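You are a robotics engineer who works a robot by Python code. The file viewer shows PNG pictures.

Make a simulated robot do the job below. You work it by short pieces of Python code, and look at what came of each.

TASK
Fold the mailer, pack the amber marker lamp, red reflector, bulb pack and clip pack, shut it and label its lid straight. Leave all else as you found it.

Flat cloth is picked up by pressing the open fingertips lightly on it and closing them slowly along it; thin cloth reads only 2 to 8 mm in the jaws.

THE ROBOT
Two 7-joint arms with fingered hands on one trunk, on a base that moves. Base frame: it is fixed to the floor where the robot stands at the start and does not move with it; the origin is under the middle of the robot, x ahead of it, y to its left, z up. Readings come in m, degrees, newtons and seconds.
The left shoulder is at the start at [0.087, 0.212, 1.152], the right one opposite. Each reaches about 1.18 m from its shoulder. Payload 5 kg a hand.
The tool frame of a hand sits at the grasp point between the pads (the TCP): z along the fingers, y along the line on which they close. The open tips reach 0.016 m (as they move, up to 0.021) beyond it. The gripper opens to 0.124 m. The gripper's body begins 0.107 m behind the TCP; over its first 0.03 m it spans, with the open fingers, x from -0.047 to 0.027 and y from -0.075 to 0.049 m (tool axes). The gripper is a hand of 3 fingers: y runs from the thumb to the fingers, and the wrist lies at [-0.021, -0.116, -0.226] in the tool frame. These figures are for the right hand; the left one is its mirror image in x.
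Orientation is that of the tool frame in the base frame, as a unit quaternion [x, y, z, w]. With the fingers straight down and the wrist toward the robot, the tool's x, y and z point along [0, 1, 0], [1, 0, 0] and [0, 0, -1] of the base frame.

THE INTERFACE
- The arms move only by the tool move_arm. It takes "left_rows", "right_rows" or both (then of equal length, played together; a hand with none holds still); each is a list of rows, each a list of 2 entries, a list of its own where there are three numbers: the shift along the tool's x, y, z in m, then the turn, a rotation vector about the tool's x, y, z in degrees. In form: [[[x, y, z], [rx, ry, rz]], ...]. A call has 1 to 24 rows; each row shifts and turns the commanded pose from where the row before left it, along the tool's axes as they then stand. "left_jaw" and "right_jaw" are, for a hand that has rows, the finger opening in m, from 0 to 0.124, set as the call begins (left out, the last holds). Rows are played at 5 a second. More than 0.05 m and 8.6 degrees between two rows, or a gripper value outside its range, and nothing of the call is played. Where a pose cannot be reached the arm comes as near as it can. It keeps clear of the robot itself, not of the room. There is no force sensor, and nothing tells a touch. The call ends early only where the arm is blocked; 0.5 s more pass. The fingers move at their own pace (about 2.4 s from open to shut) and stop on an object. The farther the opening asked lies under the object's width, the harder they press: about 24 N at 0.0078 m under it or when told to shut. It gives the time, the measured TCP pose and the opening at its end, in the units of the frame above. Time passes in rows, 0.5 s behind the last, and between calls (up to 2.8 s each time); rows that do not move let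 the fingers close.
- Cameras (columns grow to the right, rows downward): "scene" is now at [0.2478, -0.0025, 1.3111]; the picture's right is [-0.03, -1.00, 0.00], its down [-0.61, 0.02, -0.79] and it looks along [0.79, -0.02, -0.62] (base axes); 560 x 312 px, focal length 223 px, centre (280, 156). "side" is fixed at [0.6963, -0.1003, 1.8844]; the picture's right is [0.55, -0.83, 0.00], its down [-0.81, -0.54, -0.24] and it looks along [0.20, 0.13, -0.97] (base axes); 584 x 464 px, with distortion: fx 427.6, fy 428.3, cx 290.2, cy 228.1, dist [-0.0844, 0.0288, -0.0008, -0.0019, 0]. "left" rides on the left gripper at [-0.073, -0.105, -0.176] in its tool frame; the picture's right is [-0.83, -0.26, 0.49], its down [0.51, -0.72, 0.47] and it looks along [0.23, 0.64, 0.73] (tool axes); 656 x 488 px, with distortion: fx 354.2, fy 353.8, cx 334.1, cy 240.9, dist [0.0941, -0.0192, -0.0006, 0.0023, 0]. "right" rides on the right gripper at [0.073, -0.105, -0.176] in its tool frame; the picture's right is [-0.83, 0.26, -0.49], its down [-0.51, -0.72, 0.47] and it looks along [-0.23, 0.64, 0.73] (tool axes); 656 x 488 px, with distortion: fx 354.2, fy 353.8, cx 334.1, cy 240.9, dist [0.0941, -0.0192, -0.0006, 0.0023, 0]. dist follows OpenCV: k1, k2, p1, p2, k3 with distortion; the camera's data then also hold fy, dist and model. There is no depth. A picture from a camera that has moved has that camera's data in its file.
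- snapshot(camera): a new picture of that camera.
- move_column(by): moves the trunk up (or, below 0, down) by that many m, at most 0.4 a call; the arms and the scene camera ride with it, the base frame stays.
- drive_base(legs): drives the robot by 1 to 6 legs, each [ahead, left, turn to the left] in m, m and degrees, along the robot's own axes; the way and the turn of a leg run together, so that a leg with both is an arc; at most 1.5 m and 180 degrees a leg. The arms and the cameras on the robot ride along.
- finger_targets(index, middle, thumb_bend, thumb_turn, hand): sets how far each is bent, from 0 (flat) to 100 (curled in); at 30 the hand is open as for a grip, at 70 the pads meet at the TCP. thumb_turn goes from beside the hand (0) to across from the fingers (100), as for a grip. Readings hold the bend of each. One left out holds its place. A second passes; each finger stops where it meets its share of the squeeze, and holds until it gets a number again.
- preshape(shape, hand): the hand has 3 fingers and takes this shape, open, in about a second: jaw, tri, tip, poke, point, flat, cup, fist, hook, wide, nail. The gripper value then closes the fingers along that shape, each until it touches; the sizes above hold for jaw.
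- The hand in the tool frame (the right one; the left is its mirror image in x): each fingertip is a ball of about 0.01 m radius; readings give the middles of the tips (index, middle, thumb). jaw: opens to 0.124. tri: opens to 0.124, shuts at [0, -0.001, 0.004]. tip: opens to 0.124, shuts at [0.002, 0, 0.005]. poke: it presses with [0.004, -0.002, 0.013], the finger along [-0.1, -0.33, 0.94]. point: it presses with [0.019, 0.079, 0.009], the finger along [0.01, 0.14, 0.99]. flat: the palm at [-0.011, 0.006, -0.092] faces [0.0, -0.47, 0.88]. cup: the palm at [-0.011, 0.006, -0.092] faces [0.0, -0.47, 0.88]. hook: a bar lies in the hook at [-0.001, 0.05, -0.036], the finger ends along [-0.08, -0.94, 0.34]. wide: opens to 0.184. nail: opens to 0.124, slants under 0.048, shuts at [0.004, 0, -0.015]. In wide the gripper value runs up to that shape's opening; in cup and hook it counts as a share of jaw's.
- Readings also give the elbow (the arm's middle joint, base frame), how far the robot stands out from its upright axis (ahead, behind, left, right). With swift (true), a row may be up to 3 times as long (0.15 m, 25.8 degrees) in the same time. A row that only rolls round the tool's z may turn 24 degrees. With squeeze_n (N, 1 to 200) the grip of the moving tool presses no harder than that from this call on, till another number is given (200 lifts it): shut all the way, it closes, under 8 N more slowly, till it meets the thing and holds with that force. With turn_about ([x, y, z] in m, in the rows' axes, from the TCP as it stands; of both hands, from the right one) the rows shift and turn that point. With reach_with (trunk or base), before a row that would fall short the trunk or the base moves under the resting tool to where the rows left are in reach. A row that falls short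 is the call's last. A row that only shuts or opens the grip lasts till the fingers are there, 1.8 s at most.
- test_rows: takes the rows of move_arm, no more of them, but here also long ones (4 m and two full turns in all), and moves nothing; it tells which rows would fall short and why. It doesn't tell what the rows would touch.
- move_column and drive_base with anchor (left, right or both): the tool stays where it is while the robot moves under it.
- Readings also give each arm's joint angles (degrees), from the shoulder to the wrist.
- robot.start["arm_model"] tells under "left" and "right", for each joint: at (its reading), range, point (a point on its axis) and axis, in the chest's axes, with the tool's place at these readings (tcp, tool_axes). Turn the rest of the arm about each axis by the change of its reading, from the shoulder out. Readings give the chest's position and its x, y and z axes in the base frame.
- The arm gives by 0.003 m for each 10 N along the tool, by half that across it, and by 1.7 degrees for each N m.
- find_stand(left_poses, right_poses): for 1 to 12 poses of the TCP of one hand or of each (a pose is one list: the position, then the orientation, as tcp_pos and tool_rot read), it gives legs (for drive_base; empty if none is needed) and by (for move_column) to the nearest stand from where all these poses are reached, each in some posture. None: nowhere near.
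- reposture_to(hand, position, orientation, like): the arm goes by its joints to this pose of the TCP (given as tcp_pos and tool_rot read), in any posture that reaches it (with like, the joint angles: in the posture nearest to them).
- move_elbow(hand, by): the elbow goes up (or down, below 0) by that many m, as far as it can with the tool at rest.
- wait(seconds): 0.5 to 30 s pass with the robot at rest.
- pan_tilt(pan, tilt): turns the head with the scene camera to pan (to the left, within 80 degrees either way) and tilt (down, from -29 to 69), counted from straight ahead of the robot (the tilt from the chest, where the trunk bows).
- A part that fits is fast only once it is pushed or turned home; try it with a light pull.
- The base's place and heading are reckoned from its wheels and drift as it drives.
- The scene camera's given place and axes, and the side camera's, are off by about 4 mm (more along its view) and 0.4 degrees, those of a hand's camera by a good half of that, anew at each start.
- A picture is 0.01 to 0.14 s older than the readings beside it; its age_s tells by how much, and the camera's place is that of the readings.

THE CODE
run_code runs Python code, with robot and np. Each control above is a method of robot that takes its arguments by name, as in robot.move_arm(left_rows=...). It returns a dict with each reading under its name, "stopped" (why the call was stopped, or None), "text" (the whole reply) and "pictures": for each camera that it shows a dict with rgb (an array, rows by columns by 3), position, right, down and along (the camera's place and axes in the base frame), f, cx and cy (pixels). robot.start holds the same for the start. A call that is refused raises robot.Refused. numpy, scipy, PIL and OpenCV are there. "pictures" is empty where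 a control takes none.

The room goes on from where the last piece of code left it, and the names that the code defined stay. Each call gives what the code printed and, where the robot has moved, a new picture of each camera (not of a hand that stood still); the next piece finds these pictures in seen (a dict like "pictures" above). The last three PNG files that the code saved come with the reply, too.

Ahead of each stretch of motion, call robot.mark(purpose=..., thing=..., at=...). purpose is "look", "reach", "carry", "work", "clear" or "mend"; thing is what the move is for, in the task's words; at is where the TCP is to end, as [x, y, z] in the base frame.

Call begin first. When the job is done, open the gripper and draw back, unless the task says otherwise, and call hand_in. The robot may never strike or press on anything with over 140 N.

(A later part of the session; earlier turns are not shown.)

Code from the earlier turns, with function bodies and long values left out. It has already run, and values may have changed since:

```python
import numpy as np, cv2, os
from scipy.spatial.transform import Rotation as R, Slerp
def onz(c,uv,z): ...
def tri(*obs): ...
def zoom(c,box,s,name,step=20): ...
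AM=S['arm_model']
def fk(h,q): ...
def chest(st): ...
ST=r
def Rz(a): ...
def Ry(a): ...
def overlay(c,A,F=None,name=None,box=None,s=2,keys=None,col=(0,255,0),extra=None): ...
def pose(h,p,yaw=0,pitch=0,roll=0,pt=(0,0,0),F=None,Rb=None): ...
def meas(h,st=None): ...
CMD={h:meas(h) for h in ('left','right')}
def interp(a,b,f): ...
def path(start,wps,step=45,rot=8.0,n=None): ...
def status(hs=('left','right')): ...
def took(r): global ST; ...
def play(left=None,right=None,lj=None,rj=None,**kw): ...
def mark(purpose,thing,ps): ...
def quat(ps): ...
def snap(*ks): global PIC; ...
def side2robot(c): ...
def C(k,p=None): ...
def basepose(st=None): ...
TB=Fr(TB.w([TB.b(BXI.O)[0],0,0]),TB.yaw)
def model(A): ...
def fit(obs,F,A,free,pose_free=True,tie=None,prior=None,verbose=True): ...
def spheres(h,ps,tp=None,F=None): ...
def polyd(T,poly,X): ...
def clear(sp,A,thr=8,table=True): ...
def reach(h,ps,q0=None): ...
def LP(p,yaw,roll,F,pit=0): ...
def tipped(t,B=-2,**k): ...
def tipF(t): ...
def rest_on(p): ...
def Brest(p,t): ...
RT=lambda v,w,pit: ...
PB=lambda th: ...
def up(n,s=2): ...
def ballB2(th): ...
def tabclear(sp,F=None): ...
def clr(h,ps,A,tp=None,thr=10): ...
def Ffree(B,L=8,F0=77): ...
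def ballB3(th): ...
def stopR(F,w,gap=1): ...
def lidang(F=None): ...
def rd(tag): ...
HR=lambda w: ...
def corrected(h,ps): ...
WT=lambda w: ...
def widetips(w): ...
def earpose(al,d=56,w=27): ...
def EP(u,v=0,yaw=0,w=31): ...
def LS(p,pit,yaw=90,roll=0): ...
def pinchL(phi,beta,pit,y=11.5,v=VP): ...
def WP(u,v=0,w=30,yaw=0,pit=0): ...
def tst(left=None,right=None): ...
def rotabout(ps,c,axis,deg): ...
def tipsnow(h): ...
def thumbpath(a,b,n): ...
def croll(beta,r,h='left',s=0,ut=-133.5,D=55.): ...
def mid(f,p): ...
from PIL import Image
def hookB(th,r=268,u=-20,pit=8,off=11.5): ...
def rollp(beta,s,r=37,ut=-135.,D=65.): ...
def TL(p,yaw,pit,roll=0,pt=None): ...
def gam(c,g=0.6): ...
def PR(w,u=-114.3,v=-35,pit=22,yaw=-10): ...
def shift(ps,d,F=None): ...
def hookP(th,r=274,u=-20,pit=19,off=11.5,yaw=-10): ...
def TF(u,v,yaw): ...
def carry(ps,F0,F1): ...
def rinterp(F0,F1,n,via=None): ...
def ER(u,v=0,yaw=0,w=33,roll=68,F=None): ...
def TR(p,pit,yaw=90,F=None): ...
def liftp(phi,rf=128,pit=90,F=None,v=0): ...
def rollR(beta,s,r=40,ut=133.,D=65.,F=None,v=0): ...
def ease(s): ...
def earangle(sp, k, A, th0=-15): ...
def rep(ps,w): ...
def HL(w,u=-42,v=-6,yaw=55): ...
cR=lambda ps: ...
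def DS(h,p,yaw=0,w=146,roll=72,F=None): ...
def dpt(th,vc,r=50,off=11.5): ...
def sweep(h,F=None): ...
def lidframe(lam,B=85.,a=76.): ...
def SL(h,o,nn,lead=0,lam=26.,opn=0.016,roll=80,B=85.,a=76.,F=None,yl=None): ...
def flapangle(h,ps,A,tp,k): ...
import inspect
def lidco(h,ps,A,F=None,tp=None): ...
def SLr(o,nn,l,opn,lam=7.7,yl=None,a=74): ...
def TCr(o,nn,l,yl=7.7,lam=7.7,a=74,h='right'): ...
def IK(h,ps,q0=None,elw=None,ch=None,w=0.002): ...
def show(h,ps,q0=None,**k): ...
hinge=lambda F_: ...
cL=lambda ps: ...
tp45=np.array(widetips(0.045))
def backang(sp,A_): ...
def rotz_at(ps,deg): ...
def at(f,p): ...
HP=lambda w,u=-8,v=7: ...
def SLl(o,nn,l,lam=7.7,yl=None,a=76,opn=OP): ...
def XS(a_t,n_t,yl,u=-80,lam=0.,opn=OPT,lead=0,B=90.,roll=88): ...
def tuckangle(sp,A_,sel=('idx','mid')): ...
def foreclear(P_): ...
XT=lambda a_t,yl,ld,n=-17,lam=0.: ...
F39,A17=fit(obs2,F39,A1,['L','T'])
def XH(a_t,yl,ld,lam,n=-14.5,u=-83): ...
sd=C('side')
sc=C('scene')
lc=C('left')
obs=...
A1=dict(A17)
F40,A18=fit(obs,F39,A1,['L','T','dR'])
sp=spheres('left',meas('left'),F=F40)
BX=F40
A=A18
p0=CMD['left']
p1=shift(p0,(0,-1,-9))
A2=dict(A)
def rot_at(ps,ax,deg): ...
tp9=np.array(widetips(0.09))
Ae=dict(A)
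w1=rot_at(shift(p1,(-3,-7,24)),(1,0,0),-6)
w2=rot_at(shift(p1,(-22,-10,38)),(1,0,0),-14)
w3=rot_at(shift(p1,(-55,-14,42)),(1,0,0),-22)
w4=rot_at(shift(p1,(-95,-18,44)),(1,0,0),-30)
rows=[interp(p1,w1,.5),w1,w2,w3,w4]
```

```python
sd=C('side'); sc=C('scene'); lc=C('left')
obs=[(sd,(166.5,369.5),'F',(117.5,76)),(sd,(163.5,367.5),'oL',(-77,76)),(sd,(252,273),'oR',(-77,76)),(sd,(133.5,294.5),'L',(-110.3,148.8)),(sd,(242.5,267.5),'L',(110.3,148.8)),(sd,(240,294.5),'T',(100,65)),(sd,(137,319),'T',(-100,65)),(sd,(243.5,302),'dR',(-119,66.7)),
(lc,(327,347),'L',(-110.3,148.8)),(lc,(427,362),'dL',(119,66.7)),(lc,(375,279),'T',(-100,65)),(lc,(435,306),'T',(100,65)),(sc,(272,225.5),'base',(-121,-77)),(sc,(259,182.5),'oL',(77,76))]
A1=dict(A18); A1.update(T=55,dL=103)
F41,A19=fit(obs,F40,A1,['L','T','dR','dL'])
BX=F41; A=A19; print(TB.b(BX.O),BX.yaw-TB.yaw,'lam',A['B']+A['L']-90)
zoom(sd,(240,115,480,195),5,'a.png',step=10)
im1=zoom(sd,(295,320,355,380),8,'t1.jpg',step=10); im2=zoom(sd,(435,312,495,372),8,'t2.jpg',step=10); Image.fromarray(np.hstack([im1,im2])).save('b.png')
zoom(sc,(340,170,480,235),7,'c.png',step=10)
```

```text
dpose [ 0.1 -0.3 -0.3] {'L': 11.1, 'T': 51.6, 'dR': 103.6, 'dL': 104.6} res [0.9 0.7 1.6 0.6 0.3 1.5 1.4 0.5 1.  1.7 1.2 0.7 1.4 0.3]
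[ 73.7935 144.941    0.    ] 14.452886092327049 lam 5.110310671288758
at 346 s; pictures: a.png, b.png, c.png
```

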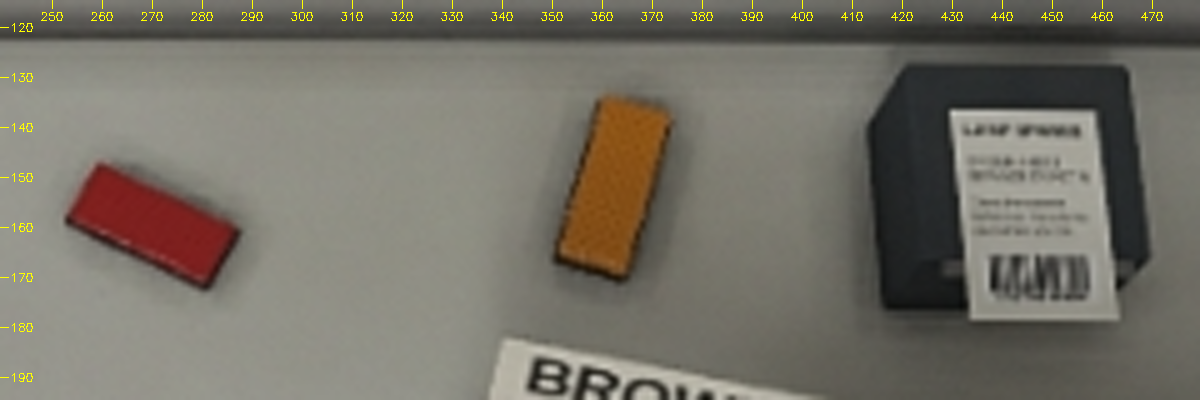

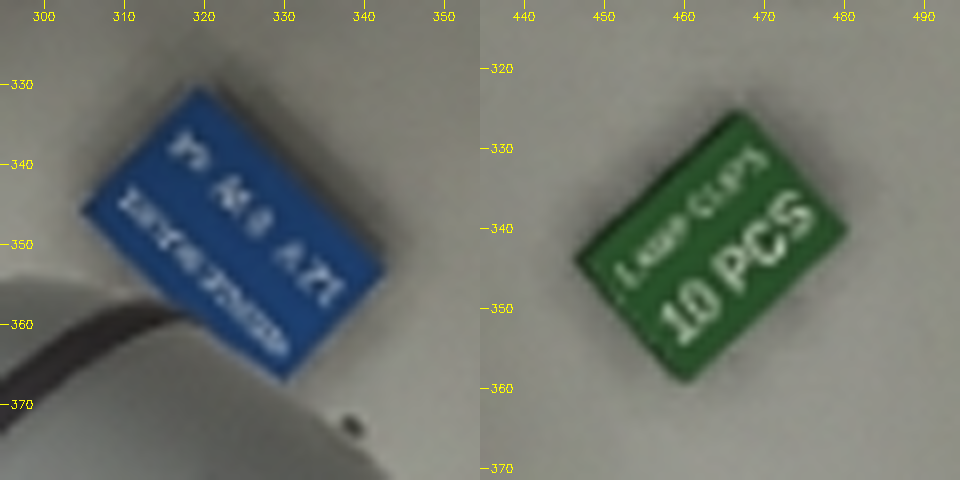

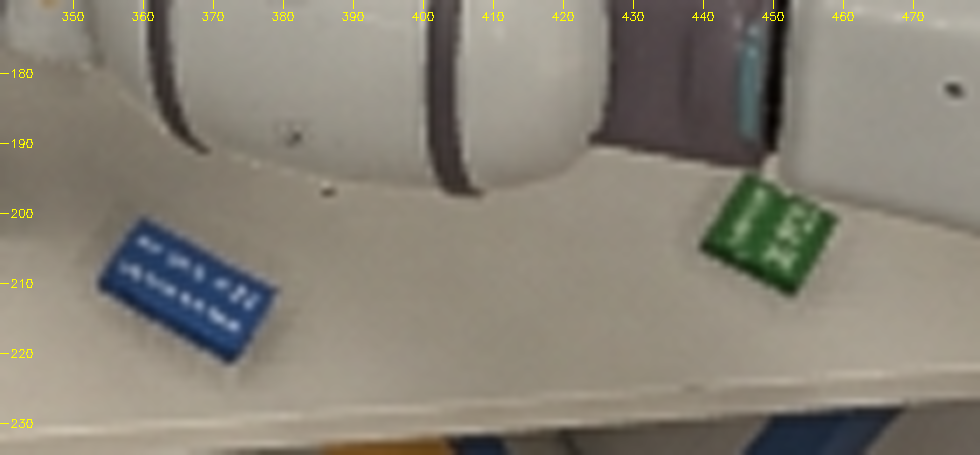

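```python
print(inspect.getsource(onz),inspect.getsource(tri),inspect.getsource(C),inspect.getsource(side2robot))
def tz(c,uv,w): return TB.b(onz(c,uv,TB.O[2]+w/1000))
def rectfit(c,uvs,w):
    X=np.array([np.ravel(tz(c,uv,w))[:2] for uv in uvs]); ctr=X.mean(0)
    e1=(X[1]-X[0]+X[2]-X[3])/2; e2=(X[3]-X[0]+X[2]-X[1])/2
    return dict(c=ctr.round(1),L=round(float(np.linalg.norm(e1)),1),W=round(float(np.linalg.norm(e2)),1),ang=round(float(np.degrees(np.arctan2(e1[1],e1[0]))),1),X=X)
IT={'red':([(259.5,147),(287.5,160.5),(281,171),(253.3,157.5)],8),'amber':([(351.7,165.5),(360,134),(374,137),(365.5,168.5)],12),
'blue':([(319.3,330.3),(342.7,353.2),(330,367),(304.8,345.5)],15),'green':([(447.6,344.5),(467.4,325.7),(480.6,340),(460,359.3)],12),
'label':([(433.7,178.3),(429.7,136.7),(458.7,137),(463.3,178.3)],80)}
for k,(uv,w) in IT.items(): r=rectfit(sd,uv,w); print(k,{a:b for a,b in r.items() if a!='X'},r['X'].round(0).tolist())
for a,b in (((319.3,330.3),(360,200.7)),((342.7,353.2),(379,210.7)),((304.8,345.5),(353.8,209.3)),((480.6,340),(459,200.3)),((460,359.3),(453.3,210))):
    print(TB.b(tri([sd,sc],[a,b])[0] if isinstance(tri([sd,sc],[a,b]),tuple) else tri([sd,sc],[a,b])).round(1))
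print([TB.b(onz(sd,uv,TB.O[2]-0.002)).round(0).tolist() for uv in ((416.3,176.3),(413,141))])
```

```text
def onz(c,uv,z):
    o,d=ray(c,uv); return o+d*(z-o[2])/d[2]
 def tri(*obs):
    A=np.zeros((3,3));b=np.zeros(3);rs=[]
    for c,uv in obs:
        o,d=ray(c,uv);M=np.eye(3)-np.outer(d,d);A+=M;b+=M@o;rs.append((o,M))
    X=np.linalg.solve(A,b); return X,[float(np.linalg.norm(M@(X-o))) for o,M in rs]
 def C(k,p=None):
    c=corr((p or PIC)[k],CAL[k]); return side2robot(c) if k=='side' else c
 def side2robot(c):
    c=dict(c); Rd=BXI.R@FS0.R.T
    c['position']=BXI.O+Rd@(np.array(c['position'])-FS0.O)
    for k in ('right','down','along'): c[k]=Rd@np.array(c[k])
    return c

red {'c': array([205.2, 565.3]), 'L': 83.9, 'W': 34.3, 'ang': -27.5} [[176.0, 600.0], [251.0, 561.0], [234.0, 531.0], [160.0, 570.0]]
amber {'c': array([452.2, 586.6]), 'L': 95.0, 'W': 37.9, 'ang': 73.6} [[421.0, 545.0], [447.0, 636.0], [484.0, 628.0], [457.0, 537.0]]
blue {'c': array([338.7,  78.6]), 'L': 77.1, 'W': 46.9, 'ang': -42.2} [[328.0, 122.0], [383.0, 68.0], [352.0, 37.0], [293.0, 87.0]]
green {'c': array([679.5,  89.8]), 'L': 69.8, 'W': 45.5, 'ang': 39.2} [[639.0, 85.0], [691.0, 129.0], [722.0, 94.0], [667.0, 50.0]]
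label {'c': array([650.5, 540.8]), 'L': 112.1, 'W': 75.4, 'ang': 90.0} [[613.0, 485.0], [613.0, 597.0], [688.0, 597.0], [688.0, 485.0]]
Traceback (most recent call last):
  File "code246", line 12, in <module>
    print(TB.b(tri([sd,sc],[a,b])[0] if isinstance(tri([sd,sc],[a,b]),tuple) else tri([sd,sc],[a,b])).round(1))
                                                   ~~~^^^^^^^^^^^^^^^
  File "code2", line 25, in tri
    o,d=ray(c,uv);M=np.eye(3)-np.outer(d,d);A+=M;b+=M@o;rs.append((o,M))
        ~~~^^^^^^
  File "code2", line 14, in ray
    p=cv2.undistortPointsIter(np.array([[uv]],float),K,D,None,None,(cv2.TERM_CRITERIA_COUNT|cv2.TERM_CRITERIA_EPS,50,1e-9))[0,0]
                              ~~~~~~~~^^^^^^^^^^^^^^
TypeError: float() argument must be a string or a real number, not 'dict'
at 346 s; pictures: none, as the robot has not moved
```

```python
s0=robot.start
for k in ('chest position','chest axes','stands out','trunk travel left (down, up)','left_elbow','right_elbow','left_tcp_pos','right_tcp_pos'): print(k,s0[k],'|',ST[k])
T0=basepose(); cp_,cr_=chest(ST); print('chest in robot frame',(np.linalg.inv(T0)@np.r_[cp_,1])[:3],np.degrees(np.arcsin(-cr_[2,0])))
print(TB.b(np.r_[ST['robot x, y, heading'][:2],0]),ST['robot x, y, heading'][2]-TB.yaw)
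for a,b in (((319.3,330.3),(360,200.7)),((342.7,353.2),(379,210.7)),((304.8,345.5),(353.8,209.3)),((480.6,340),(459,200.3)),((460,359.3),(453.3,210))):
    X,r=tri((sd,a),(sc,b)); print(TB.b(X).round(1),np.round(np.array(r)*1000,1))
print([TB.b(onz(sd,uv,TB.O[2]-0.002)).round(0).tolist() for uv in ((416.3,176.3),(413,141))])
print([tz(sd,uv,80).round(0).tolist() for uv in ((421,127.5),(465,127.5),(470,165),(424,165))])
def q7(ps): return np.r_[ps[0],quat(ps)].tolist()
Pl=pose('left',(452,587,10),106.4,0,35,F=TB); Pr=pose('left',(205,565,8),27.5,15,0,F=TB)
print(TB.b(Pl[0]+Pl[1]@[0.021,-0.116,-0.226]).round(0),TB.b(Pr[0]+Pr[1]@[0.021,-0.116,-0.226]).round(0))
print(robot.find_stand(left_poses=[q7(Pr)])['text'][:400])
```

```text
chest position [0.0707, -0.0008, 1.1621] | [-0.043, -0.2328, 1.3478]
chest axes [[0.8403, 0.0, -0.5421], [0.0, 1.0, 0.0], [0.5421, 0.0, 0.8403]] | [[0.8275, 0.4965, -0.262], [-0.5146, 0.8574, -0.0005], [0.2244, 0.1352, 0.9651]]
stands out [0.844, 0.286, 0.629, 0.701] | [0.793, 0.26, 0.472, 0.573]
trunk travel left (down, up) [-0.345, 0.219] | [-0.525, 0.038]
left_elbow [0.3515, 0.5345, 0.9155] | [-0.0763, 0.2018, 0.9299]
right_elbow [0.1989, -0.6028, 1.4019] | [0.55, -0.4428, 1.2249]
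left_tcp_pos [0.7478, 0.3902, 1.0104] | [0.5088, 0.2114, 1.0473]
right_tcp_pos [0.606, -0.3262, 0.9673] | [0.6101, 0.0736, 0.8405]
chest in robot frame [0.0152 0.0043 1.3478] 15.188768223978116
[ -43.2661 -589.3393 -822.7   ] 86.87853900812499
[329.7 121.1  12.2] [2.2 2.2]
[384.2  67.5  12.4] [1.5 1.5]
[294.1  85.9   6.8] [1.5 1.5]
[724.7  93.    9.6] [2.3 2.3]
[668.5  48.9  10.7] [1.8 1.8]
[[596.0, 521.0, -2.0], [595.0, 624.0, -2.0]]
[[592.0, 622.0, 80.0], [708.0, 624.0, 80.0], [709.0, 521.0, 80.0], [591.0, 520.0, 80.0]]
[382. 761. 183.] [108. 423. 196.]
legs: [[0.3, -0.075, 0.0]]
by: -0.1
at 346 s; pictures: scene, side
```

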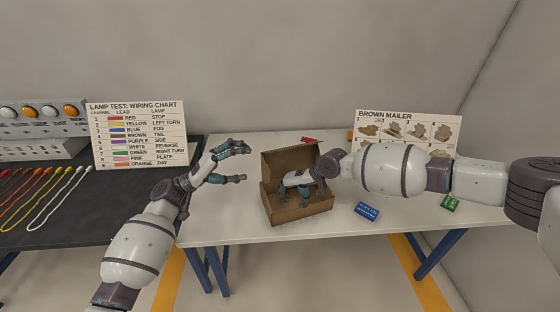

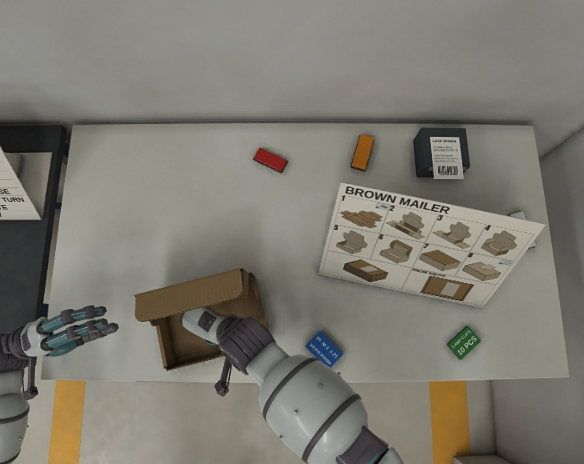

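```python
print('start in table frame',TB.b(np.array([0,0,TB.O[2]])).round(0),-TB.yaw)
def chest_at(u,v,hd,col):
    # col: 0 = start height, 0.18 = now
    f=col/0.181; x=0.0707+(0.0152-0.0707)*f; z=1.1621+(1.3478-1.1621)*f; bow=32.8+(15.2-32.8)*f
    Rr=Rz(TB.yaw+90+hd); O=TB.w(np.array([u,v,0.])); O[2]=0
    return O+Rr@np.array([x,0,z]),Rr@Ry(bow)
print(chest_at(-43.3,-589.3,-3.1,0.181),chest(ST))
CARD=np.array([(325,276,0),(729,204,0),(755,349,272),(349,419,272)],float)
e1=(CARD[1]-CARD[0]); e1/=np.linalg.norm(e1); e2=CARD[3]-CARD[0]; e2-=e1*(e2@e1); e2/=np.linalg.norm(e2)
TCARD=np.eye(4); TCARD[:3,:3]=np.c_[e1,e2,np.cross(e1,e2)]; TCARD[:3,3]=CARD[0]; PCARD=[tuple(((c_-CARD[0])@TCARD[:3,:3])[:2]) for c_ in CARD]
def boxd(X,lo,hi): return np.linalg.norm(np.maximum(np.maximum(np.array(lo)-X,X-np.array(hi)),0),axis=1)
def armsp(P_):
    w_,e_,s_=P_[5],P_[3],P_[1]; L_=np.linalg.norm(e_-w_); s=np.linspace(0,L_,24); X=w_+(e_-w_)*(s/L_)[:,None]; r=np.interp(s,[0,70,130,200,320,450],[50,50,72,80,72,70])
    X2=np.linspace(e_,s_,10); return np.r_[X,X2],np.r_[r,np.full(10,75.)],np.array(['fore']*24+['upper']*10)
def env(sp,Fb=None,Ab=None):
    X,r,n=sp; Fb=Fb or BX; Ab=Ab or A; o={}
    o['card']=polyd(TCARD,PCARD,X)-r; o['wall']=700-X[:,1]-r; o['disp']=boxd(X,(591,485,0),(709,625,82))-r
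    Xb=Fb.b(TB.w(X)); o['box']=np.min([polyd(T,poly,Xb) for k,(T,poly) in model(Ab).items() if k in ('F','B','L','T','dL','dR','oL','oR','iL','iR')],axis=0)-r
    m=~np.isin(n,['idx3','mid3','th3','idx2','mid2','th2']); o['table']=np.where(m,boxd(X,(-345,0,-32),(930,680,-2))-r,999)
    return {k:(int(round(d.min())),str(n[d.argmin()])) for k,d in o.items()}
def full(h,ps,q0,elw=None,ch=None,tp=None):
    q,e,er,P_=IK(h,ps,q0,elw=elw,ch=ch); a=armsp(P_); s=spheres(h,ps,tp45 if tp is None else tp,F=TB)
    return q,e+er,P_,(np.r_[a[0],s[0]],np.r_[a[1],s[1]],np.r_[a[2],s[2]])
for yaw,pit,roll in ((106.4,0,-35),(106.4,10,-45),(106.4,-10,-35),(16.4,10,25),(16.4,0,35)):
    ps=pose('left',(452,587,12),yaw,pit,roll,F=TB); print(yaw,pit,roll,'wrist',TB.b(ps[0]+ps[1]@[0.021,-0.116,-0.226]).round(0),env(spheres('left',ps,tp45,F=TB)))
```

```text
start in table frame [-215. -407.    0.] 55.778539008124994
(array([-0.0408, -0.2364,  1.3478]), array([[ 0.8261, -0.5169,  0.2245],
       [ 0.4988,  0.8561,  0.1355],
       [-0.2622,  0.    ,  0.965 ]])) (array([-0.043 , -0.2328,  1.3478]), array([[ 0.8275, -0.5146,  0.2244],
       [ 0.4965,  0.8574,  0.1352],
       [-0.262 , -0.0005,  0.9651]]))
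106.4 0 -35 wrist [309. 512. 209.] {'card': (62, 'wrist'), 'wall': (91, 'th3'), 'disp': (80, 'mid1'), 'box': (220, 'cam'), 'table': (31, 'idx1')}
106.4 10 -45 wrist [272. 489. 164.] {'card': (80, 'wrist'), 'wall': (91, 'th3'), 'disp': (89, 'mid2'), 'box': (196, 'cam'), 'table': (28, 'th1')}
106.4 -10 -35 wrist [344. 502. 226.] {'card': (38, 'wrist'), 'wall': (91, 'th3'), 'disp': (73, 'mid1'), 'box': (231, 'cam'), 'table': (21, 'idx1')}
16.4 10 25 wrist [300. 477. 185.] {'card': (35, 'wrist'), 'wall': (47, 'mid1'), 'disp': (111, 'idx3'), 'box': (219, 'wrist'), 'table': (41, 'th1')}
16.4 0 35 wrist [278. 517. 185.] {'card': (74, 'cam'), 'wall': (40, 'mid1'), 'disp': (111, 'idx3'), 'box': (246, 'wrist'), 'table': (29, 'mid1')}
at 346 s; pictures: none, as the robot has not moved
```

```python
def best(h,ps,ch,seeds,elws=(350,450,520,600),tp=None):
    out=[]
    for sd_ in seeds:
        for ew in elws:
            q,e,P_,sp=full(h,ps,sd_,ew,ch,tp)
            if e>1.5: continue
            ev=env(sp); m=min(ev['card'][0],ev['box'][0],ev['wall'][0]); rg=np.array(AM[h]['range']); jm=np.minimum(q-rg[:,0],rg[:,1]-q).min()
            out.append((m,round(jm),q.round(0).astype(int).tolist(),P_[3].round(0).astype(int).tolist(),ev['card'],ev['box']))
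    out.sort(key=lambda o:-(min(o[0],60)+min(o[1],15)))
    return out[0] if out else None
seeds=[[90,40,-60,60,-60,50,100],[90,40,-60,60,60,-50,-30]]
PLamp=lambda roll,pit=4:pose('left',(452,587,14),106.4,pit,roll,F=TB); PRef=pose('left',(205,565,12),27.5,0,0,F=TB)
import time; t0=time.time()
for (u,v,hd,col) in ((150,-400,0,0.0),(200,-400,0,0.0),(200,-400,-15,0.0),(200,-400,-15,0.08),(150,-370,-15,0.05),(250,-400,-15,0.0)):
    ch=chest_at(u,v,hd,col); print('--',u,v,hd,col)
    print('  lamp',best('left',PLamp(-35),ch,seeds,(400,520))); print('  refl',best('left',PRef,ch,seeds,(400,520)))
print(time.time()-t0)
```

```text
-- 150 -400 0 0.0
  lamp (-22, 2, [126, -16, -145, 27, 17, 39, 61], [90, 143, 322], (37, 'fore'), (-22, 'fore'))
  refl (65, 22, [134, 12, -125, 65, 96, -32, 30], [-133, 157, 400], (110, 'cam'), (65, 'fore'))
-- 200 -400 0 0.0
  lamp (10, 2, [130, -10, -145, 38, 21, 35, 54], [93, 155, 358], (37, 'fore'), (10, 'fore'))
  refl (61, 23, [134, 17, -124, 68, 96, -32, 28], [-123, 149, 400], (110, 'cam'), (61, 'fore'))
-- 200 -400 -15 0.0
  lamp (52, 9, [135, 15, -138, 59, 9, 24, 56], [41, 213, 400], (53, 'fore'), (52, 'upper'))
  refl (69, 23, [136, 40, -124, 81, 82, -35, 38], [-158, 180, 400], (110, 'cam'), (76, 'fore'))
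-- 200 -400 -15 0.08
  lamp (46, 12, [116, 12, -135, 46, 9, 27, 52], [66, 193, 400], (46, 'fore'), (50, 'fore'))
  refl (69, 34, [115, 38, -113, 72, 76, -34, 34], [-147, 169, 400], (110, 'cam'), (71, 'fore'))
-- 150 -370 -15 0.05
  lamp (59, 15, [123, 11, -132, 55, 0, 21, 62], [20, 231, 400], (59, 'fore'), (59, 'upper'))
  refl (69, 31, [123, 37, -116, 80, 71, -37, 46], [-186, 211, 400], (110, 'cam'), (92, 'fore'))
-- 250 -400 -15 0.0
  lamp (53, 12, [135, 21, -135, 64, 3, 24, 57], [41, 213, 400], (53, 'fore'), (53, 'upper'))
  refl (69, 22, [137, 44, -125, 82, 84, -34, 33], [-142, 165, 400], (110, 'cam'), (69, 'fore'))
14.7824866771698
at 346 s; pictures: none, as the robot has not moved
```

```python
Ap=dict(A); Ap.update(B=88,L=8,F=86)
MP=[(T,poly) for k,(T,poly) in model(Ap).items() if k in ('F','B','L','T','dL','dR','iL','iR','sL','sR')]
def boxclr(X,r): return min((polyd(T,poly,X)-r).min() for T,poly in MP)
def foot(u,v,ang,L_,W_):
    c_,s_=np.cos(np.radians(ang)),np.sin(np.radians(ang)); return np.array([[u+a*c_*L_/2-b*s_*W_/2,v+a*s_*L_/2+b*c_*W_/2] for a,b in ((1,1),(1,-1),(-1,-1),(-1,1))])
def cmap(h,L_,W_,w,roll,pit,yaws):
    tp=np.array(widetips((W_+10)/1000))
    for yaw in yaws:
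        X0,r,n=spheres(h,pose(h,(0,0,w),yaw,pit,roll),tp); k=X0[:,2]<330; X0=X0[k][::1]; r=r[k]
        ang=-yaw if h=='left' else yaw
        print(h,'yaw',yaw,'  u:',list(range(-60,61,20)))
        for v in (20,10,0,-10,-20,-30):
            row=[]
            for u in range(-60,61,20):
                f=foot(u,v,ang,L_,W_); ok=np.abs(f[:,0]).max()<=90 and f[:,1].min()>-66 and f[:,1].max()<72
                row.append('%4d'%round(boxclr(X0+[u,v,0],r)) if ok else '   .')
            print('   v',str(v).rjust(3),''.join(row))
cmap('left',95,38,14,-35,4,(30,60,90))
cmap('left',84,34,14,0,0,(0,30,60,90))
cmap('right',77,47,27,0,0,(0,45,70,90))
```

```text
left yaw 30   u: [-60, -40, -20, 0, 20, 40, 60]
   v  20    .   .   5   5   5   .   .
   v  10    .   .   9   9   9   .   .
   v   0    .   .  -1  -1  -1   .   .
   v -10    .   . -11 -11 -11   .   .
   v -20    .   . -18 -18 -18   .   .
   v -30    .   .   .   .   .   .   .
left yaw 60   u: [-60, -40, -20, 0, 20, 40, 60]
   v  20    .  14  14  14  14  -2   .
   v  10    .   5   5   5   5  -2   .
   v   0    .  -3  -3  -3  -3  -3   .
   v -10    . -12 -12 -12 -12 -12   .
   v -20    .   .   .   .   .   .   .
   v -30    .   .   .   .   .   .   .
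left yaw 90   u: [-60, -40, -20, 0, 20, 40, 60]
   v  20  -16   2  22  22  22   8 -12
   v  10  -16   2  13  13  13   8 -12
   v   0  -16   2   6   6   6   6 -12
   v -10  -16  -2  -2  -2  -2  -2 -12
   v -20    .   .   .   .   .   .   .
   v -30    .   .   .   .   .   .   .
left yaw 0   u: [-60, -40, -20, 0, 20, 40, 60]
   v  20    .  -7  -7  -7  -7  -7   .
   v  10    .   3   3   3   3   3   .
   v   0    .  13  13  13  13  13   .
   v -10    .   5   5   5   5   5   .
   v -20    .  -5  -5  -5  -5  -5   .
   v -30    . -15 -15 -15 -15 -15   .
left yaw 30   u: [-60, -40, -20, 0, 20, 40, 60]
   v  20    .  -7  -7  -7  -7  -7   .
   v  10    .   3   3   3   3   3   .
   v   0    .   9  13  13  13  13   .
   v -10    .  11  11  11  11  11   .
   v -20    .   1   1   1   1   1   .
   v -30    .  -9  -9  -9  -9  -9   .
left yaw 60   u: [-60, -40, -20, 0, 20, 40, 60]
   v  20    . -24 -31 -18 -28 -28   .
   v  10    . -21 -22 -13 -22 -23   .
   v   0    . -13 -14  -7 -15 -17   .
   v -10    .  -4  -5   0  -7 -10   .
   v -20    .   5   5   8   2  -1   .
   v -30    .   .   .   .   .   .   .
left yaw 90   u: [-60, -40, -20, 0, 20, 40, 60]
   v  20  -23 -33 -30 -35 -44 -44 -44
   v  10  -24 -32 -30 -34 -42 -42 -42
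   v   0  -22 -30 -32 -33 -40 -40 -40
   v -10  -20 -27 -35 -35 -45 -45 -45
   v -20  -14 -25 -32 -34 -42 -42 -42
   v -30    .   .   .   .   .   .   .
right yaw 0   u: [-60, -40, -20, 0, 20, 40, 60]
   v  20    . -10 -10 -10 -10 -10   .
   v  10    .   0   0   0   0   0   .
   v   0    .  10  10  10  10  10   .
   v -10    .   4   4   4   4   4   .
   v -20    .  -6  -6  -6  -6  -6   .
   v -30    . -13 -13 -13 -13 -13   .
right yaw 45   u: [-60, -40, -20, 0, 20, 40, 60]
   v  20    . -14 -12  -6 -14 -21   .
   v  10    .  -4  -3   3  -7 -11   .
   v   0    .   6   7  13   2  -2   .
   v -10    .   8  17  18  11   8   .
   v -20    .   8   8   8   8   8   .
   v -30    .   .   .   .   .   .   .
right yaw 70   u: [-60, -40, -20, 0, 20, 40, 60]
   v  20    . -41 -41 -27 -29 -27   .
   v  10    . -46 -44 -25 -24 -25   .
   v   0    . -41 -38 -21 -24 -22   .
   v -10    . -35 -32 -17 -17 -16   .
   v -20    . -27 -23 -12  -8  -7   .
   v -30    .   .   .   .   .   .   .
right yaw 90   u: [-60, -40, -20, 0, 20, 40, 60]
   v  20  -43 -43 -43 -34 -26 -32 -23
   v  10  -39 -39 -39 -33 -29 -33 -25
   v   0  -44 -44 -44 -35 -30 -31 -23
   v -10  -43 -43 -43 -32 -27 -29 -20
   v -20  -39 -39 -39 -33 -23 -26 -16
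   v -30    .   .   .   .   .   .   .
at 346 s; pictures: none, as the robot has not moved
```

```python
print([ (k,globals()[k]) for k in ('legs','leg','LEG') if k in globals()])
PB_=pose('right',(339,79,14),-42.2,0,0,F=TB); PBl=pose('right',(339,79,14),47.8,0,0,F=TB); PG=pose('right',(680,90,14),39.2,0,0,F=TB)
DL=pose('left',(40,14,14),90,4,-35); DRf=pose('left',(-42,-2,14),15,0,0); DB=pose('right',(42,-10,27),25,0,0); DG=pose('right',(-42,-8,24),25,0,0)
sL=[[100,30,-120,60,30,-20,50],[80,50,-80,110,60,-50,0],[80,50,-80,110,-90,50,130]]
for st_ in ((200,-400,-28,0.181),(230,-410,-25,0.181),(230,-410,-22,0.12)):
    ch=chest_at(*st_); print('--',st_)
    for nm_,ps in (('lamp',PLamp(-35)),('refl',PRef),('dLamp',DL),('dRefl',DRf)): print('  L',nm_,best('left',ps,ch,sL[:2],(400,500)))
    for nm_,ps in (('blue',PB_),('blueL',PBl),('green',PG),('dB',DB),('dG',DG)): print('  R',nm_,best('right',ps,ch,[[55,27,-48,87,59,-61,-21]],(300,)),'||',best('right',ps,ch,[[89,39,-100,87,-91,33,162]],(350,)))
```

```text
[]
-- (200, -400, -28, 0.181)
  L lamp (45, 35, [91, 27, -112, 40, -15, 27, 56], [67, 193, 400], (45, 'fore'), (50, 'fore'))
  L refl (68, 56, [84, 52, -91, 69, 64, -35, 32], [-140, 163, 400], (110, 'cam'), (68, 'fore'))
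  L dLamp (9, 11, [4, 78, -36, 133, -12, -39, 35], [-378, -46, 400], (190, 'mid2'), (9, 'idx1'))
  L dRefl (14, 6, [-13, 77, -15, 138, 9, -70, 94], [-392, -74, 400], (287, 'idx1'), (14, 'th1'))
  R blue (92, 13, [78, 18, -102, 117, 25, -102, 116], [694, -157, 300], (139, 'idx2'), (92, 'th1')) || (92, 17, [85, 15, -110, 117, 30, -98, 123], [693, -126, 350], (139, 'idx2'), (92, 'th1'))
  R blueL (70, 30, [74, 33, -91, 114, 53, -48, 9], [777, -263, 300], (146, 'mid2'), (70, 'idx1')) || (70, 2, [47, 27, -60, 114, -131, 68, 170], [690, -339, 158], (146, 'mid2'), (70, 'idx1'))
  R green (73, 48, [60, 51, -61, 96, 83, -52, -36], [827, -421, 300], (73, 'mid2'), (416, 'idx1')) || (73, 27, [71, 54, -77, 96, -91, 45, 145], [848, -408, 350], (73, 'mid2'), (416, 'idx1'))
  R dB (10, 29, [79, 6, -98, 102, 39, -56, 40], [614, -98, 300], (227, 'mid3'), (10, 'th1')) || None
  R dG (11, 20, [79, -3, -101, 100, 36, -58, 48], [549, -68, 300], (290, 'fore'), (11, 'th1')) || None
-- (230, -410, -25, 0.181)
  L lamp (37, 30, [92, 23, -117, 35, -6, 32, 50], [98, 173, 400], (37, 'fore'), (43, 'fore'))
  L refl (59, 55, [85, 49, -92, 65, 69, -34, 25], [-116, 144, 400], (110, 'cam'), (59, 'fore'))
  L dLamp (9, 13, [2, 78, -32, 131, -8, -34, 30], [-367, -90, 400], (190, 'mid2'), (9, 'idx1'))
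  L dRefl (14, 9, [-14, 77, -12, 135, 11, -66, 89], [-379, -118, 400], (287, 'idx1'), (14, 'th1'))
  R blue (92, 11, [78, 16, -102, 116, 26, -104, 119], [701, -134, 300], (139, 'idx2'), (92, 'th1')) || (92, 15, [86, 14, -110, 116, 32, -100, 126], [698, -104, 350], (139, 'idx2'), (92, 'th1'))
  R blueL (70, 30, [74, 33, -91, 114, 50, -48, 14], [796, -239, 300], (146, 'mid2'), (70, 'idx1')) || (70, 2, [43, 24, -55, 114, -136, 71, 170], [685, -335, 132], (146, 'mid2'), (70, 'idx1'))
  R green (73, 44, [58, 53, -60, 100, 80, -51, -30], [860, -416, 300], (73, 'mid2'), (416, 'idx1')) || (73, 21, [69, 55, -76, 100, -95, 43, 151], [880, -401, 350], (73, 'mid2'), (416, 'idx1'))
  R dB (10, 28, [78, 5, -98, 101, 38, -57, 42], [620, -83, 300], (227, 'mid3'), (10, 'th1')) || None
  R dG (11, 19, [78, -4, -101, 97, 35, -59, 49], [552, -58, 300], (286, 'fore'), (11, 'th1')) || None
-- (230, -410, -22, 0.12)
  L lamp (46, 23, [107, 24, -124, 47, -5, 27, 55], [65, 194, 400], (46, 'fore'), (50, 'fore'))
  L refl (65, 42, [103, 49, -105, 71, 73, -34, 30], [-133, 157, 400], (110, 'cam'), (65, 'fore'))
  L dLamp (9, 7, [41, 86, -62, 137, -4, -37, 33], [-373, -69, 400], (190, 'mid2'), (9, 'idx1'))
  L dRefl (14, 2, [-12, 85, -5, 142, 17, -68, 92], [-386, -97, 400], (287, 'idx1'), (14, 'th1'))
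  R blue (92, 2, [32, 2, -49, 123, -27, -113, 55], [477, -328, -10], (139, 'idx2'), (92, 'th1')) || (92, 12, [100, 15, -110, 123, 41, -103, 133], [705, -51, 350], (139, 'idx2'), (92, 'th1'))
  R blueL (70, 21, [89, 37, -96, 123, 51, -49, 24], [825, -191, 300], (146, 'mid2'), (70, 'idx1')) || (70, 2, [43, 21, -44, 123, -138, 84, 170], [658, -315, 43], (146, 'mid2'), (70, 'idx1'))
  R green (73, 36, [70, 62, -66, 108, 83, -49, -24], [899, -406, 300], (73, 'mid2'), (416, 'idx1')) || (73, 15, [85, 64, -84, 108, -93, 42, 157], [911, -391, 350], (73, 'mid2'), (416, 'idx1'))
  R dB (10, 30, [93, 7, -99, 108, 41, -59, 51], [636, -29, 300], (227, 'mid3'), (10, 'th1')) || None
  R dG (11, 20, [93, -3, -101, 104, 39, -62, 57], [562, -2, 300], (264, 'fore'), (11, 'th1')) || None
at 346 s; pictures: none, as the robot has not moved
```

```python
STN=(200,-400,-28,0.181); chN=chest_at(*STN); ch0=chest(ST)
def ride_back(ps):  # pose now that ends at ps after the drive
    Rr=ch0[1]@chN[1].T; Rr=Rz(np.degrees(np.arctan2(Rr[1,0],Rr[0,0]))); return (ch0[0]+Rr@(ps[0]-chN[0]),Rr@ps[1])
def jsim(h,q0,q1,n=10,ch=None,tp=None,Fb=None,quiet=False):
    cp_,cr_=ch or chest(ST); worst={}
    for f in np.linspace(0,1,n+1):
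        x,Rm,pts,_=fk(h,np.array(q0,float)*(1-f)+np.array(q1,float)*f); ps=(cp_+cr_@x,cr_@Rm); P_=TB.b(cp_+pts@cr_.T)
        a=armsp(P_); s=spheres(h,ps,tp45 if tp is None else tp,F=TB); ev=env((np.r_[a[0],s[0]],np.r_[a[1],s[1]],np.r_[a[2],s[2]]),Fb)
        if not quiet: print(round(f,1),'tcp',TB.b(ps[0]).round(0),'wr',P_[5].round(0),'el',P_[3].round(0),'box',ev['box'],'card',ev['card'][0],'tab',ev['table'][0])
RideL=pose('left',(320,520,190),95,4,-35,F=TB); RideL0=ride_back(RideL)
qL,e,er,P_=IK('left',RideL,[91,27,-112,45,-15,27,56],elw=500,ch=chN); print(qL.round(0),e,P_[3].round(0),TB.b(RideL0[0]).round(0))
jsim('left',ST['left_joint angles'],qL)
c0=CMD['right']; Rex=[shift(c0,(0,-3,35)),shift(c0,(4,-32,80)),shift(c0,(15,-75,135)),shift(c0,(50,-130,175))]
q=None
for p in path(c0,Rex,step=40):
    print(BX.b(p[0]).round(0),clear(spheres('right',p),A,14,table=False)[:2],show('right',p,q)); q=IK('right',p,q)[0]
RideR=pose('right',(500,30,170),10,15,0,F=TB); RideR0=ride_back(RideR)
qR,e,er,P_=IK('right',RideR,[60,45,-60,96,70,-52,0],elw=300,ch=chN); print(qR.round(0),e,TB.b(RideR0[0]).round(0))
jsim('right',q,qR)
```

```text
[ 103.   56. -104.   86.  -88.   22.  131.] 1.7974864138773138e-11 [-163.  169.  500.] [-324.  297.  190.]
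0.0 tcp [-103.  132.  225.] wr [-341.   74.  159.] el [-425. -358.  110.] box (47, 'idx3') card 478 tab 86
0.1 tcp [-56. 144. 232.] wr [-305.  102.  204.] el [-443. -314.  141.] box (-2, 'idx3') card 430 tab 114
0.2 tcp [-24. 154. 229.] wr [-276.  121.  242.] el [-461. -276.  177.] box (-10, 'idx3') card 393 tab 143
0.3 tcp [-10. 166. 220.] wr [-257.  134.  273.] el [-479. -245.  216.] box (-9, 'th3') card 369 tab 173
0.4 tcp [-13. 181. 207.] wr [-247.  142.  298.] el [-498. -221.  258.] box (-11, 'idx2') card 359 tab 201
0.5 tcp [-33. 200. 193.] wr [-249.  148.  317.] el [-517. -204.  302.] box (-10, 'idx2') card 364 tab 198
0.6 tcp [-69. 222. 182.] wr [-262.  153.  333.] el [-537. -194.  345.] box (4, 'idx2') card 386 tab 196
0.7 tcp [-118.  245.  176.] wr [-285.  156.  346.] el [-557. -192.  388.] box (34, 'idx1') card 420 tab 196
0.8 tcp [-179.  267.  176.] wr [-318.  157.  358.] el [-576. -196.  429.] box (87, 'idx1') card 471 tab 200
0.9 tcp [-248.  285.  181.] wr [-360.  154.  369.] el [-596. -207.  466.] box (151, 'idx1') card 530 tab 208
1.0 tcp [-324.  297.  190.] wr [-408.  148.  378.] el [-615. -224.  500.] box (219, 'idx1') card 598 tab 213
[ -8. -13.  45.] [] q[90, 41, -100, 91, -91, 33, 164] e0/0 el[476, -216, 417] wr[186, 83, 266]
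[ -5. -35.  78.] [(8, 'F', 'th2'), (8, 'F', 'th3')] q[93, 45, -100, 96, -93, 34, 167] e0/0 el[497, -230, 436] wr[194, 63, 299]
[  1. -58. 109.] [] q[95, 48, -100, 101, -94, 36, 170] e0/0 el[517, -247, 453] wr[205, 42, 330]
[  7. -82. 139.] [] q[87, 52, -86, 106, -97, 45, 170] e0/0 el[537, -280, 420] wr[218, 21, 361]
[  24. -110.  161.] [] q[88, 56, -85, 110, -96, 46, 170] e0/0 el[559, -306, 434] wr[241, -3, 382]
[  42. -138.  181.] [] q[88, 61, -84, 114, -94, 47, 169] e0/0 el[579, -335, 447] wr[265, -26, 402]
[ 53.  56. -59. 138.  30. -57.  40.] 4.0437773566200996e-10 [ 45. -73. 170.]
0.0 tcp [149.  22. 181.] wr [265. -26. 402.] el [ 579. -335.  447.] box (94, 'mid3') card 333 tab 216
0.1 tcp [ 79.   1. 208.] wr [249. -41. 393.] el [ 577. -336.  432.] box (102, 'mid1') card 399 tab 237
0.2 tcp [ 26. -11. 246.] wr [234. -57. 384.] el [ 575. -338.  416.] box (110, 'mid2') card 414 tab 259
0.3 tcp [ -9. -12. 285.] wr [220. -74. 377.] el [ 572. -342.  401.] box (119, 'mid3') card 428 tab 284
0.4 tcp [-25.  -3. 317.] wr [208. -91. 371.] el [ 570. -346.  386.] box (128, 'mid3') card 443 tab 303
0.5 tcp [-25.  12. 333.] wr [ 197. -109.  366.] el [ 568. -351.  371.] box (126, 'mid3') card 459 tab 313
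0.6 tcp [-15.  25. 329.] wr [ 187. -127.  363.] el [ 565. -357.  356.] box (111, 'mid3') card 476 tab 309
0.7 tcp [  1.  28. 304.] wr [ 178. -145.  360.] el [ 563. -364.  342.] box (89, 'mid3') card 472 tab 291
0.8 tcp [ 17.  15. 264.] wr [ 171. -164.  358.] el [ 560. -373.  328.] box (83, 'mid3') card 450 tab 265
0.9 tcp [ 32. -18. 216.] wr [ 165. -182.  358.] el [ 558. -382.  314.] box (113, 'mid2') card 439 tab 241
1.0 tcp [ 45. -73. 170.] wr [ 160. -201.  358.] el [ 555. -392.  300.] box (121, 'mid3') card 447 tab 218
at 346 s; pictures: none, as the robot has not moved
```

```python
def jmin(h,q0,q1,n=8,ch=None,tp=None):
    cp_,cr_=ch or chest(ST); m=999; lo=999
    for f in np.linspace(0,1,n+1)[1:]:
        x,Rm,pts,_=fk(h,np.array(q0,float)*(1-f)+np.array(q1,float)*f); ps=(cp_+cr_@x,cr_@Rm); s=spheres(h,ps,tp45 if tp is None else tp)
        m=min(m,boxclr(s[0],s[1]))
    return m
q0L=ST['left_joint angles']
for tcp in ((320,520,190),(280,500,260),(240,480,300)):
  for yaw,roll in ((95,-35),(80,-25)):
    ps=pose('left',tcp,yaw,4,roll,F=TB)
    for ew in (450,520,600):
        q,e,er,P_=IK('left',ps,[91,27,-112,60,-30,27,76],elw=ew,ch=chN)
        print(tcp,yaw,ew,q.round(0).astype(int).tolist(),round(e),P_[3].round(0),round(jmin('left',q0L,q,tp=tp9)))
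```

```text
(320, 520, 190) 95 450 [91, 56, -86, 86, -95, 29, 131] 0 [-170.  160.  450.] -7
(320, 520, 190) 95 520 [108, 55, -111, 86, -85, 19, 131] 0 [-157.  172.  520.] -10
(320, 520, 190) 95 600 [123, 48, -137, 86, -51, 7, 109] 0 [-118.  180.  600.] -19
(320, 520, 190) 80 450 [92, 54, -85, 85, -106, 37, 156] 0 [-154.  168.  450.] -10
(320, 520, 190) 80 520 [107, 53, -109, 85, -99, 27, 160] 0 [-143.  178.  520.] -11
(320, 520, 190) 80 600 [123, 47, -134, 85, -88, 14, 162] 0 [-106.  183.  600.] -19
(280, 500, 260) 95 450 [87, 62, -74, 94, -96, 38, 131] 0 [-215.  137.  450.] 17
(280, 500, 260) 95 520 [107, 63, -101, 94, -89, 28, 132] 0 [-213.  144.  520.] 10
(280, 500, 260) 95 600 [127, 58, -129, 94, -74, 17, 128] 0 [-191.  149.  600.] -12
(280, 500, 260) 80 450 [88, 60, -73, 93, -105, 46, 154] 0 [-197.  147.  450.] 8
(280, 500, 260) 80 520 [106, 60, -98, 93, -99, 36, 158] 0 [-197.  153.  520.] 10
(280, 500, 260) 80 600 [125, 56, -126, 93, -90, 25, 159] 0 [-177.  155.  600.] -7
(240, 480, 300) 95 450 [83, 67, -65, 99, -96, 43, 131] 0 [-250.  113.  450.] 31
(240, 480, 300) 95 520 [106, 68, -95, 99, -88, 34, 131] 0 [-254.  117.  520.] 26
(240, 480, 300) 95 600 [131, 65, -127, 99, -76, 22, 128] 0 [-239.  119.  600.] -7
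(240, 480, 300) 80 450 [84, 64, -64, 98, -104, 51, 153] 0 [-232.  126.  450.] 24
(240, 480, 300) 80 520 [106, 66, -92, 98, -98, 41, 156] 0 [-238.  128.  520.] 27
(240, 480, 300) 80 600 [129, 63, -123, 98, -90, 30, 157] 0 [-225.  128.  600.] -4
at 346 s; pictures: none, as the robot has not moved
```

```python
RideL=pose('left',(240,480,300),95,4,-35,F=TB); RideL0=ride_back(RideL)
qL,e,er,P_=IK('left',RideL,[106,68,-95,99,-88,34,131],elw=510,ch=chN); print(qL.round(0))
Rex=[shift(c0,(0,0,35)),shift(c0,(3,-24,82)),shift(c0,(10,-62,135)),shift(c0,(14,-90,155))]
rowsR=path(c0,Rex,step=40); q=None
for p in rowsR:
    print(BX.b(p[0]).round(0),clear(spheres('right',shift(p,(0,0,-3))),A,16,table=False)[:2]); q=IK('right',p,q)[0]
print(tst(right=rowsR))
RideR=pose('right',(440,20,170),-15,12,0,F=TB); RideR0=ride_back(RideR)
qR,e,er,P_=IK('right',RideR,[60,45,-60,96,70,-52,0],elw=300,ch=chN); print(qR.round(0),e,TB.b(RideR0[0]).round(0))
jsim('right',q,qR,n=6)
for f in np.linspace(0,1,6):
    ch=chest_at(-43.3+243.3*f,-589.3+189.3*f,-3.1-24.9*f,0.181)
    print('ride',round(f,1),end=' ')
    for h,qq in (('left',qL),('right',qR)):
        x,Rm,pts,_=fk(h,qq); ps=(ch[0]+ch[1]@x,ch[1]@Rm); P_=TB.b(ch[0]+pts@ch[1].T); a=armsp(P_); s=spheres(h,ps,tp45,F=TB); ev=env((np.r_[a[0],s[0]],np.r_[a[1],s[1]],np.r_[a[2],s[2]]))
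        print(h,TB.b(ps[0]).round(0),ev['box'][0],ev['card'][0],end=' | ')
    print()
```

```text
[103.  69. -90.  99. -89.  35. 131.]
[-8. -9. 43.] []
[ -6. -26.  77.] [(11, 'F', 'th2'), (13, 'F', 'th3')]
[ -2. -47. 108.] []
[  2. -68. 139.] []
[  6. -98. 161.] []
every row is in reach
[ 69.  42. -80. 142.  14. -91.  76.] 4.542262176153457 [  -5. -107.  170.]
0.0 tcp [104.  51. 161.] wr [221.   5. 382.] el [ 538. -304.  369.] box (61, 'palm') card 334 tab 196
0.2 tcp [-34.  12. 234.] wr [176. -31. 371.] el [ 529. -298.  358.] box (91, 'mid2') card 401 tab 245
0.3 tcp [-106.   -4.  323.] wr [136. -71. 364.] el [ 519. -292.  347.] box (156, 'th2') card 444 tab 306
0.5 tcp [-120.   10.  372.] wr [ 102. -114.  359.] el [ 509. -287.  335.] box (173, 'th2') card 489 tab 319
0.7 tcp [-100.   25.  346.] wr [  75. -160.  358.] el [ 499. -283.  323.] box (136, 'mid3') card 517 tab 324
0.8 tcp [-63.  -6. 259.] wr [  54. -207.  361.] el [ 488. -279.  312.] box (102, 'mid3') card 507 tab 272
1.0 tcp [  -7. -103.  168.] wr [  40. -255.  367.] el [ 478. -276.  300.] box (133, 'mid3') card 490 tab 218
ride 0.0 left [-378.  226.  300.] 277 682 | right [  -4. -103.  168.] 133 489 | 
ride 0.2 left [-257.  290.  300.] 189 555 | right [ 87. -71. 168.] 125 411 | 
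ride 0.4 left [-134.  347.  300.] 164 429 | right [177. -42. 168.] 121 347 | 
ride 0.6 left [-10. 398. 300.] 162 303 | right [266. -16. 168.] 123 303 | 
ride 0.8 left [115. 442. 300.] 168 180 | right [354.   6. 168.] 170 271 | 
ride 1.0 left [240. 480. 300.] 178 74 | right [440.  24. 168.] 242 241 |
at 346 s; pictures: scene, side
```

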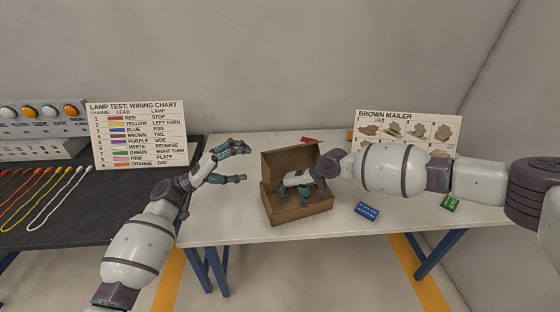

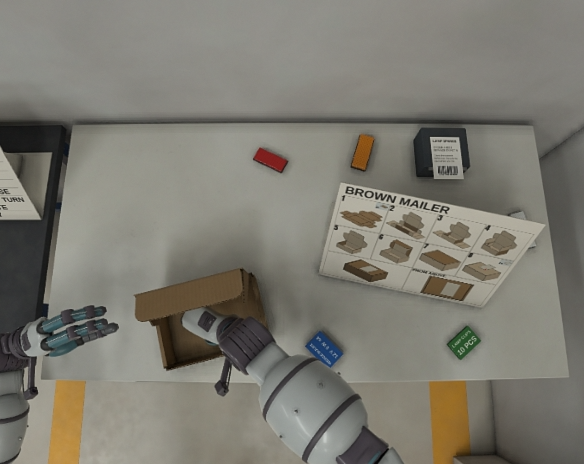

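```python
mark('clear','right hand out of the mailer',rowsR[-1])
play(right=rowsR)
mark('reach','amber marker lamp',RideL0)
def repost(h,ps,like):
    r=took(robot.reposture_to(hand=h,position=[float(x) for x in ps[0]],orientation=quat(ps),like=[float(x) for x in like])); CMD[h]=ps; return r
print(round(jmin('left',ST['left_joint angles'],qL,tp=tp9)))
repost('left',RideL0,qL)
status()
snap()
print(TB.b(ST['left_elbow']).round(0),TB.b(meas('left')[0]).round(0))
```

```text
30
left tcp [-418.8  193.4  300.6] err [-0.2  1.   0.6] [ 0.2  0.3 -0.1] w 0.0857 wide [42.0, 43.0, 43.0, 99.0] elb [-839. -252.  502.] q [ 99.  69. -86.  99. -91.  36. 131.]
   tips [[-365.3, 194.7, 295.5], [-369.3, 213.3, 308.4], [-472.3, 191.2, 293.8]]
right tcp [   5.7 -100.2  155.6] err [-0.2 -2.1 -5.5] [-0.3 -0.1  0.2] w 0.0456 wide [55.0, 56.0, 55.0, 100.0] elb [ 353. -538.  432.] q [ 88.  54. -86. 110. -98.  46. 172.]
   tips [[-22.8, -83.6, 151.5], [-4.3, -65.9, 151.4], [29.2, -124.4, 150.4]]
[-676. -309.  502.] [-380.  228.  301.]
at 353 s; pictures: scene, right, left, side
```

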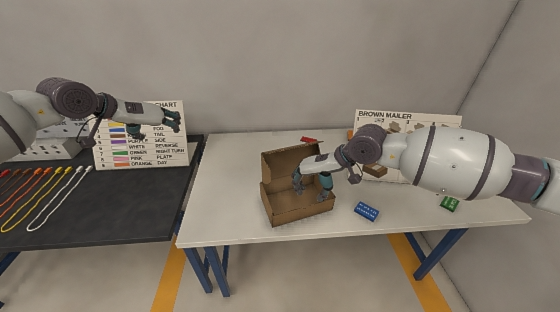

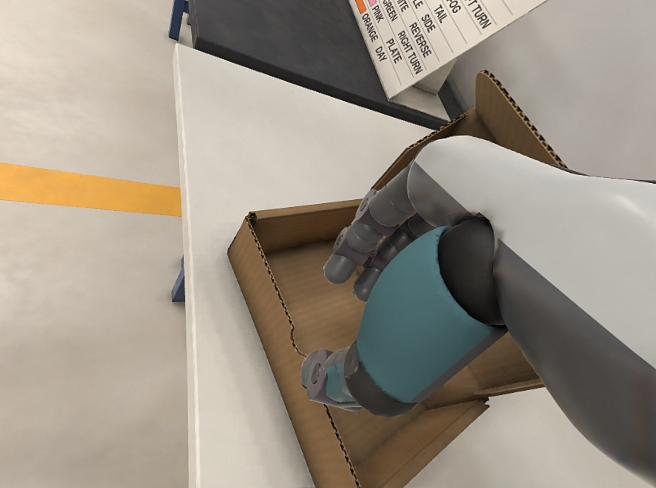

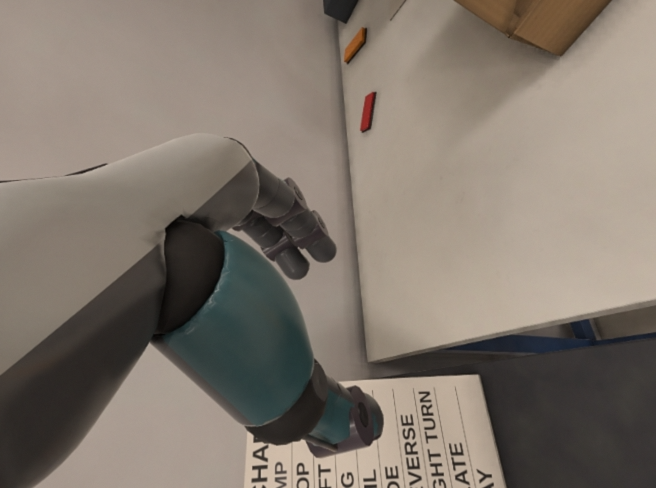

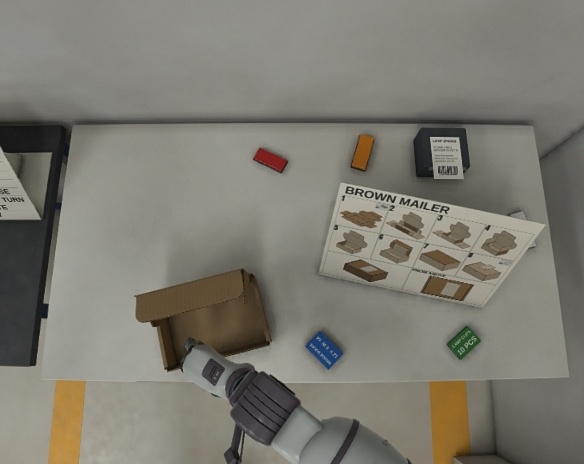

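```python
sd=C('side'); print(TB.b(sd['position']).round(0))
for z in (0,0.4,0.6,0.8,1.0,1.2): print(z,TB.b(onz(sd,(456,457),z)).round(0),TB.b(onz(sd,(492,456),z)).round(0))
zoom(sd,(400,370,584,464),5,'a.png')
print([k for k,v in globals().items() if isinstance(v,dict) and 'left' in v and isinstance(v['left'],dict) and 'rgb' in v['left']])
```

```text
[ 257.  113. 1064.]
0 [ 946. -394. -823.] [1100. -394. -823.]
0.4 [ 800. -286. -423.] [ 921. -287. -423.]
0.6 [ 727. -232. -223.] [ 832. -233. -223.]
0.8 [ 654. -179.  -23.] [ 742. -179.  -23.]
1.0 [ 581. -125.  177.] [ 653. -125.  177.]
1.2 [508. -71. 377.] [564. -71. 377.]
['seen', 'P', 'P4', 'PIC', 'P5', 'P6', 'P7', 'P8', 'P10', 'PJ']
at 353 s; pictures: a.png
```

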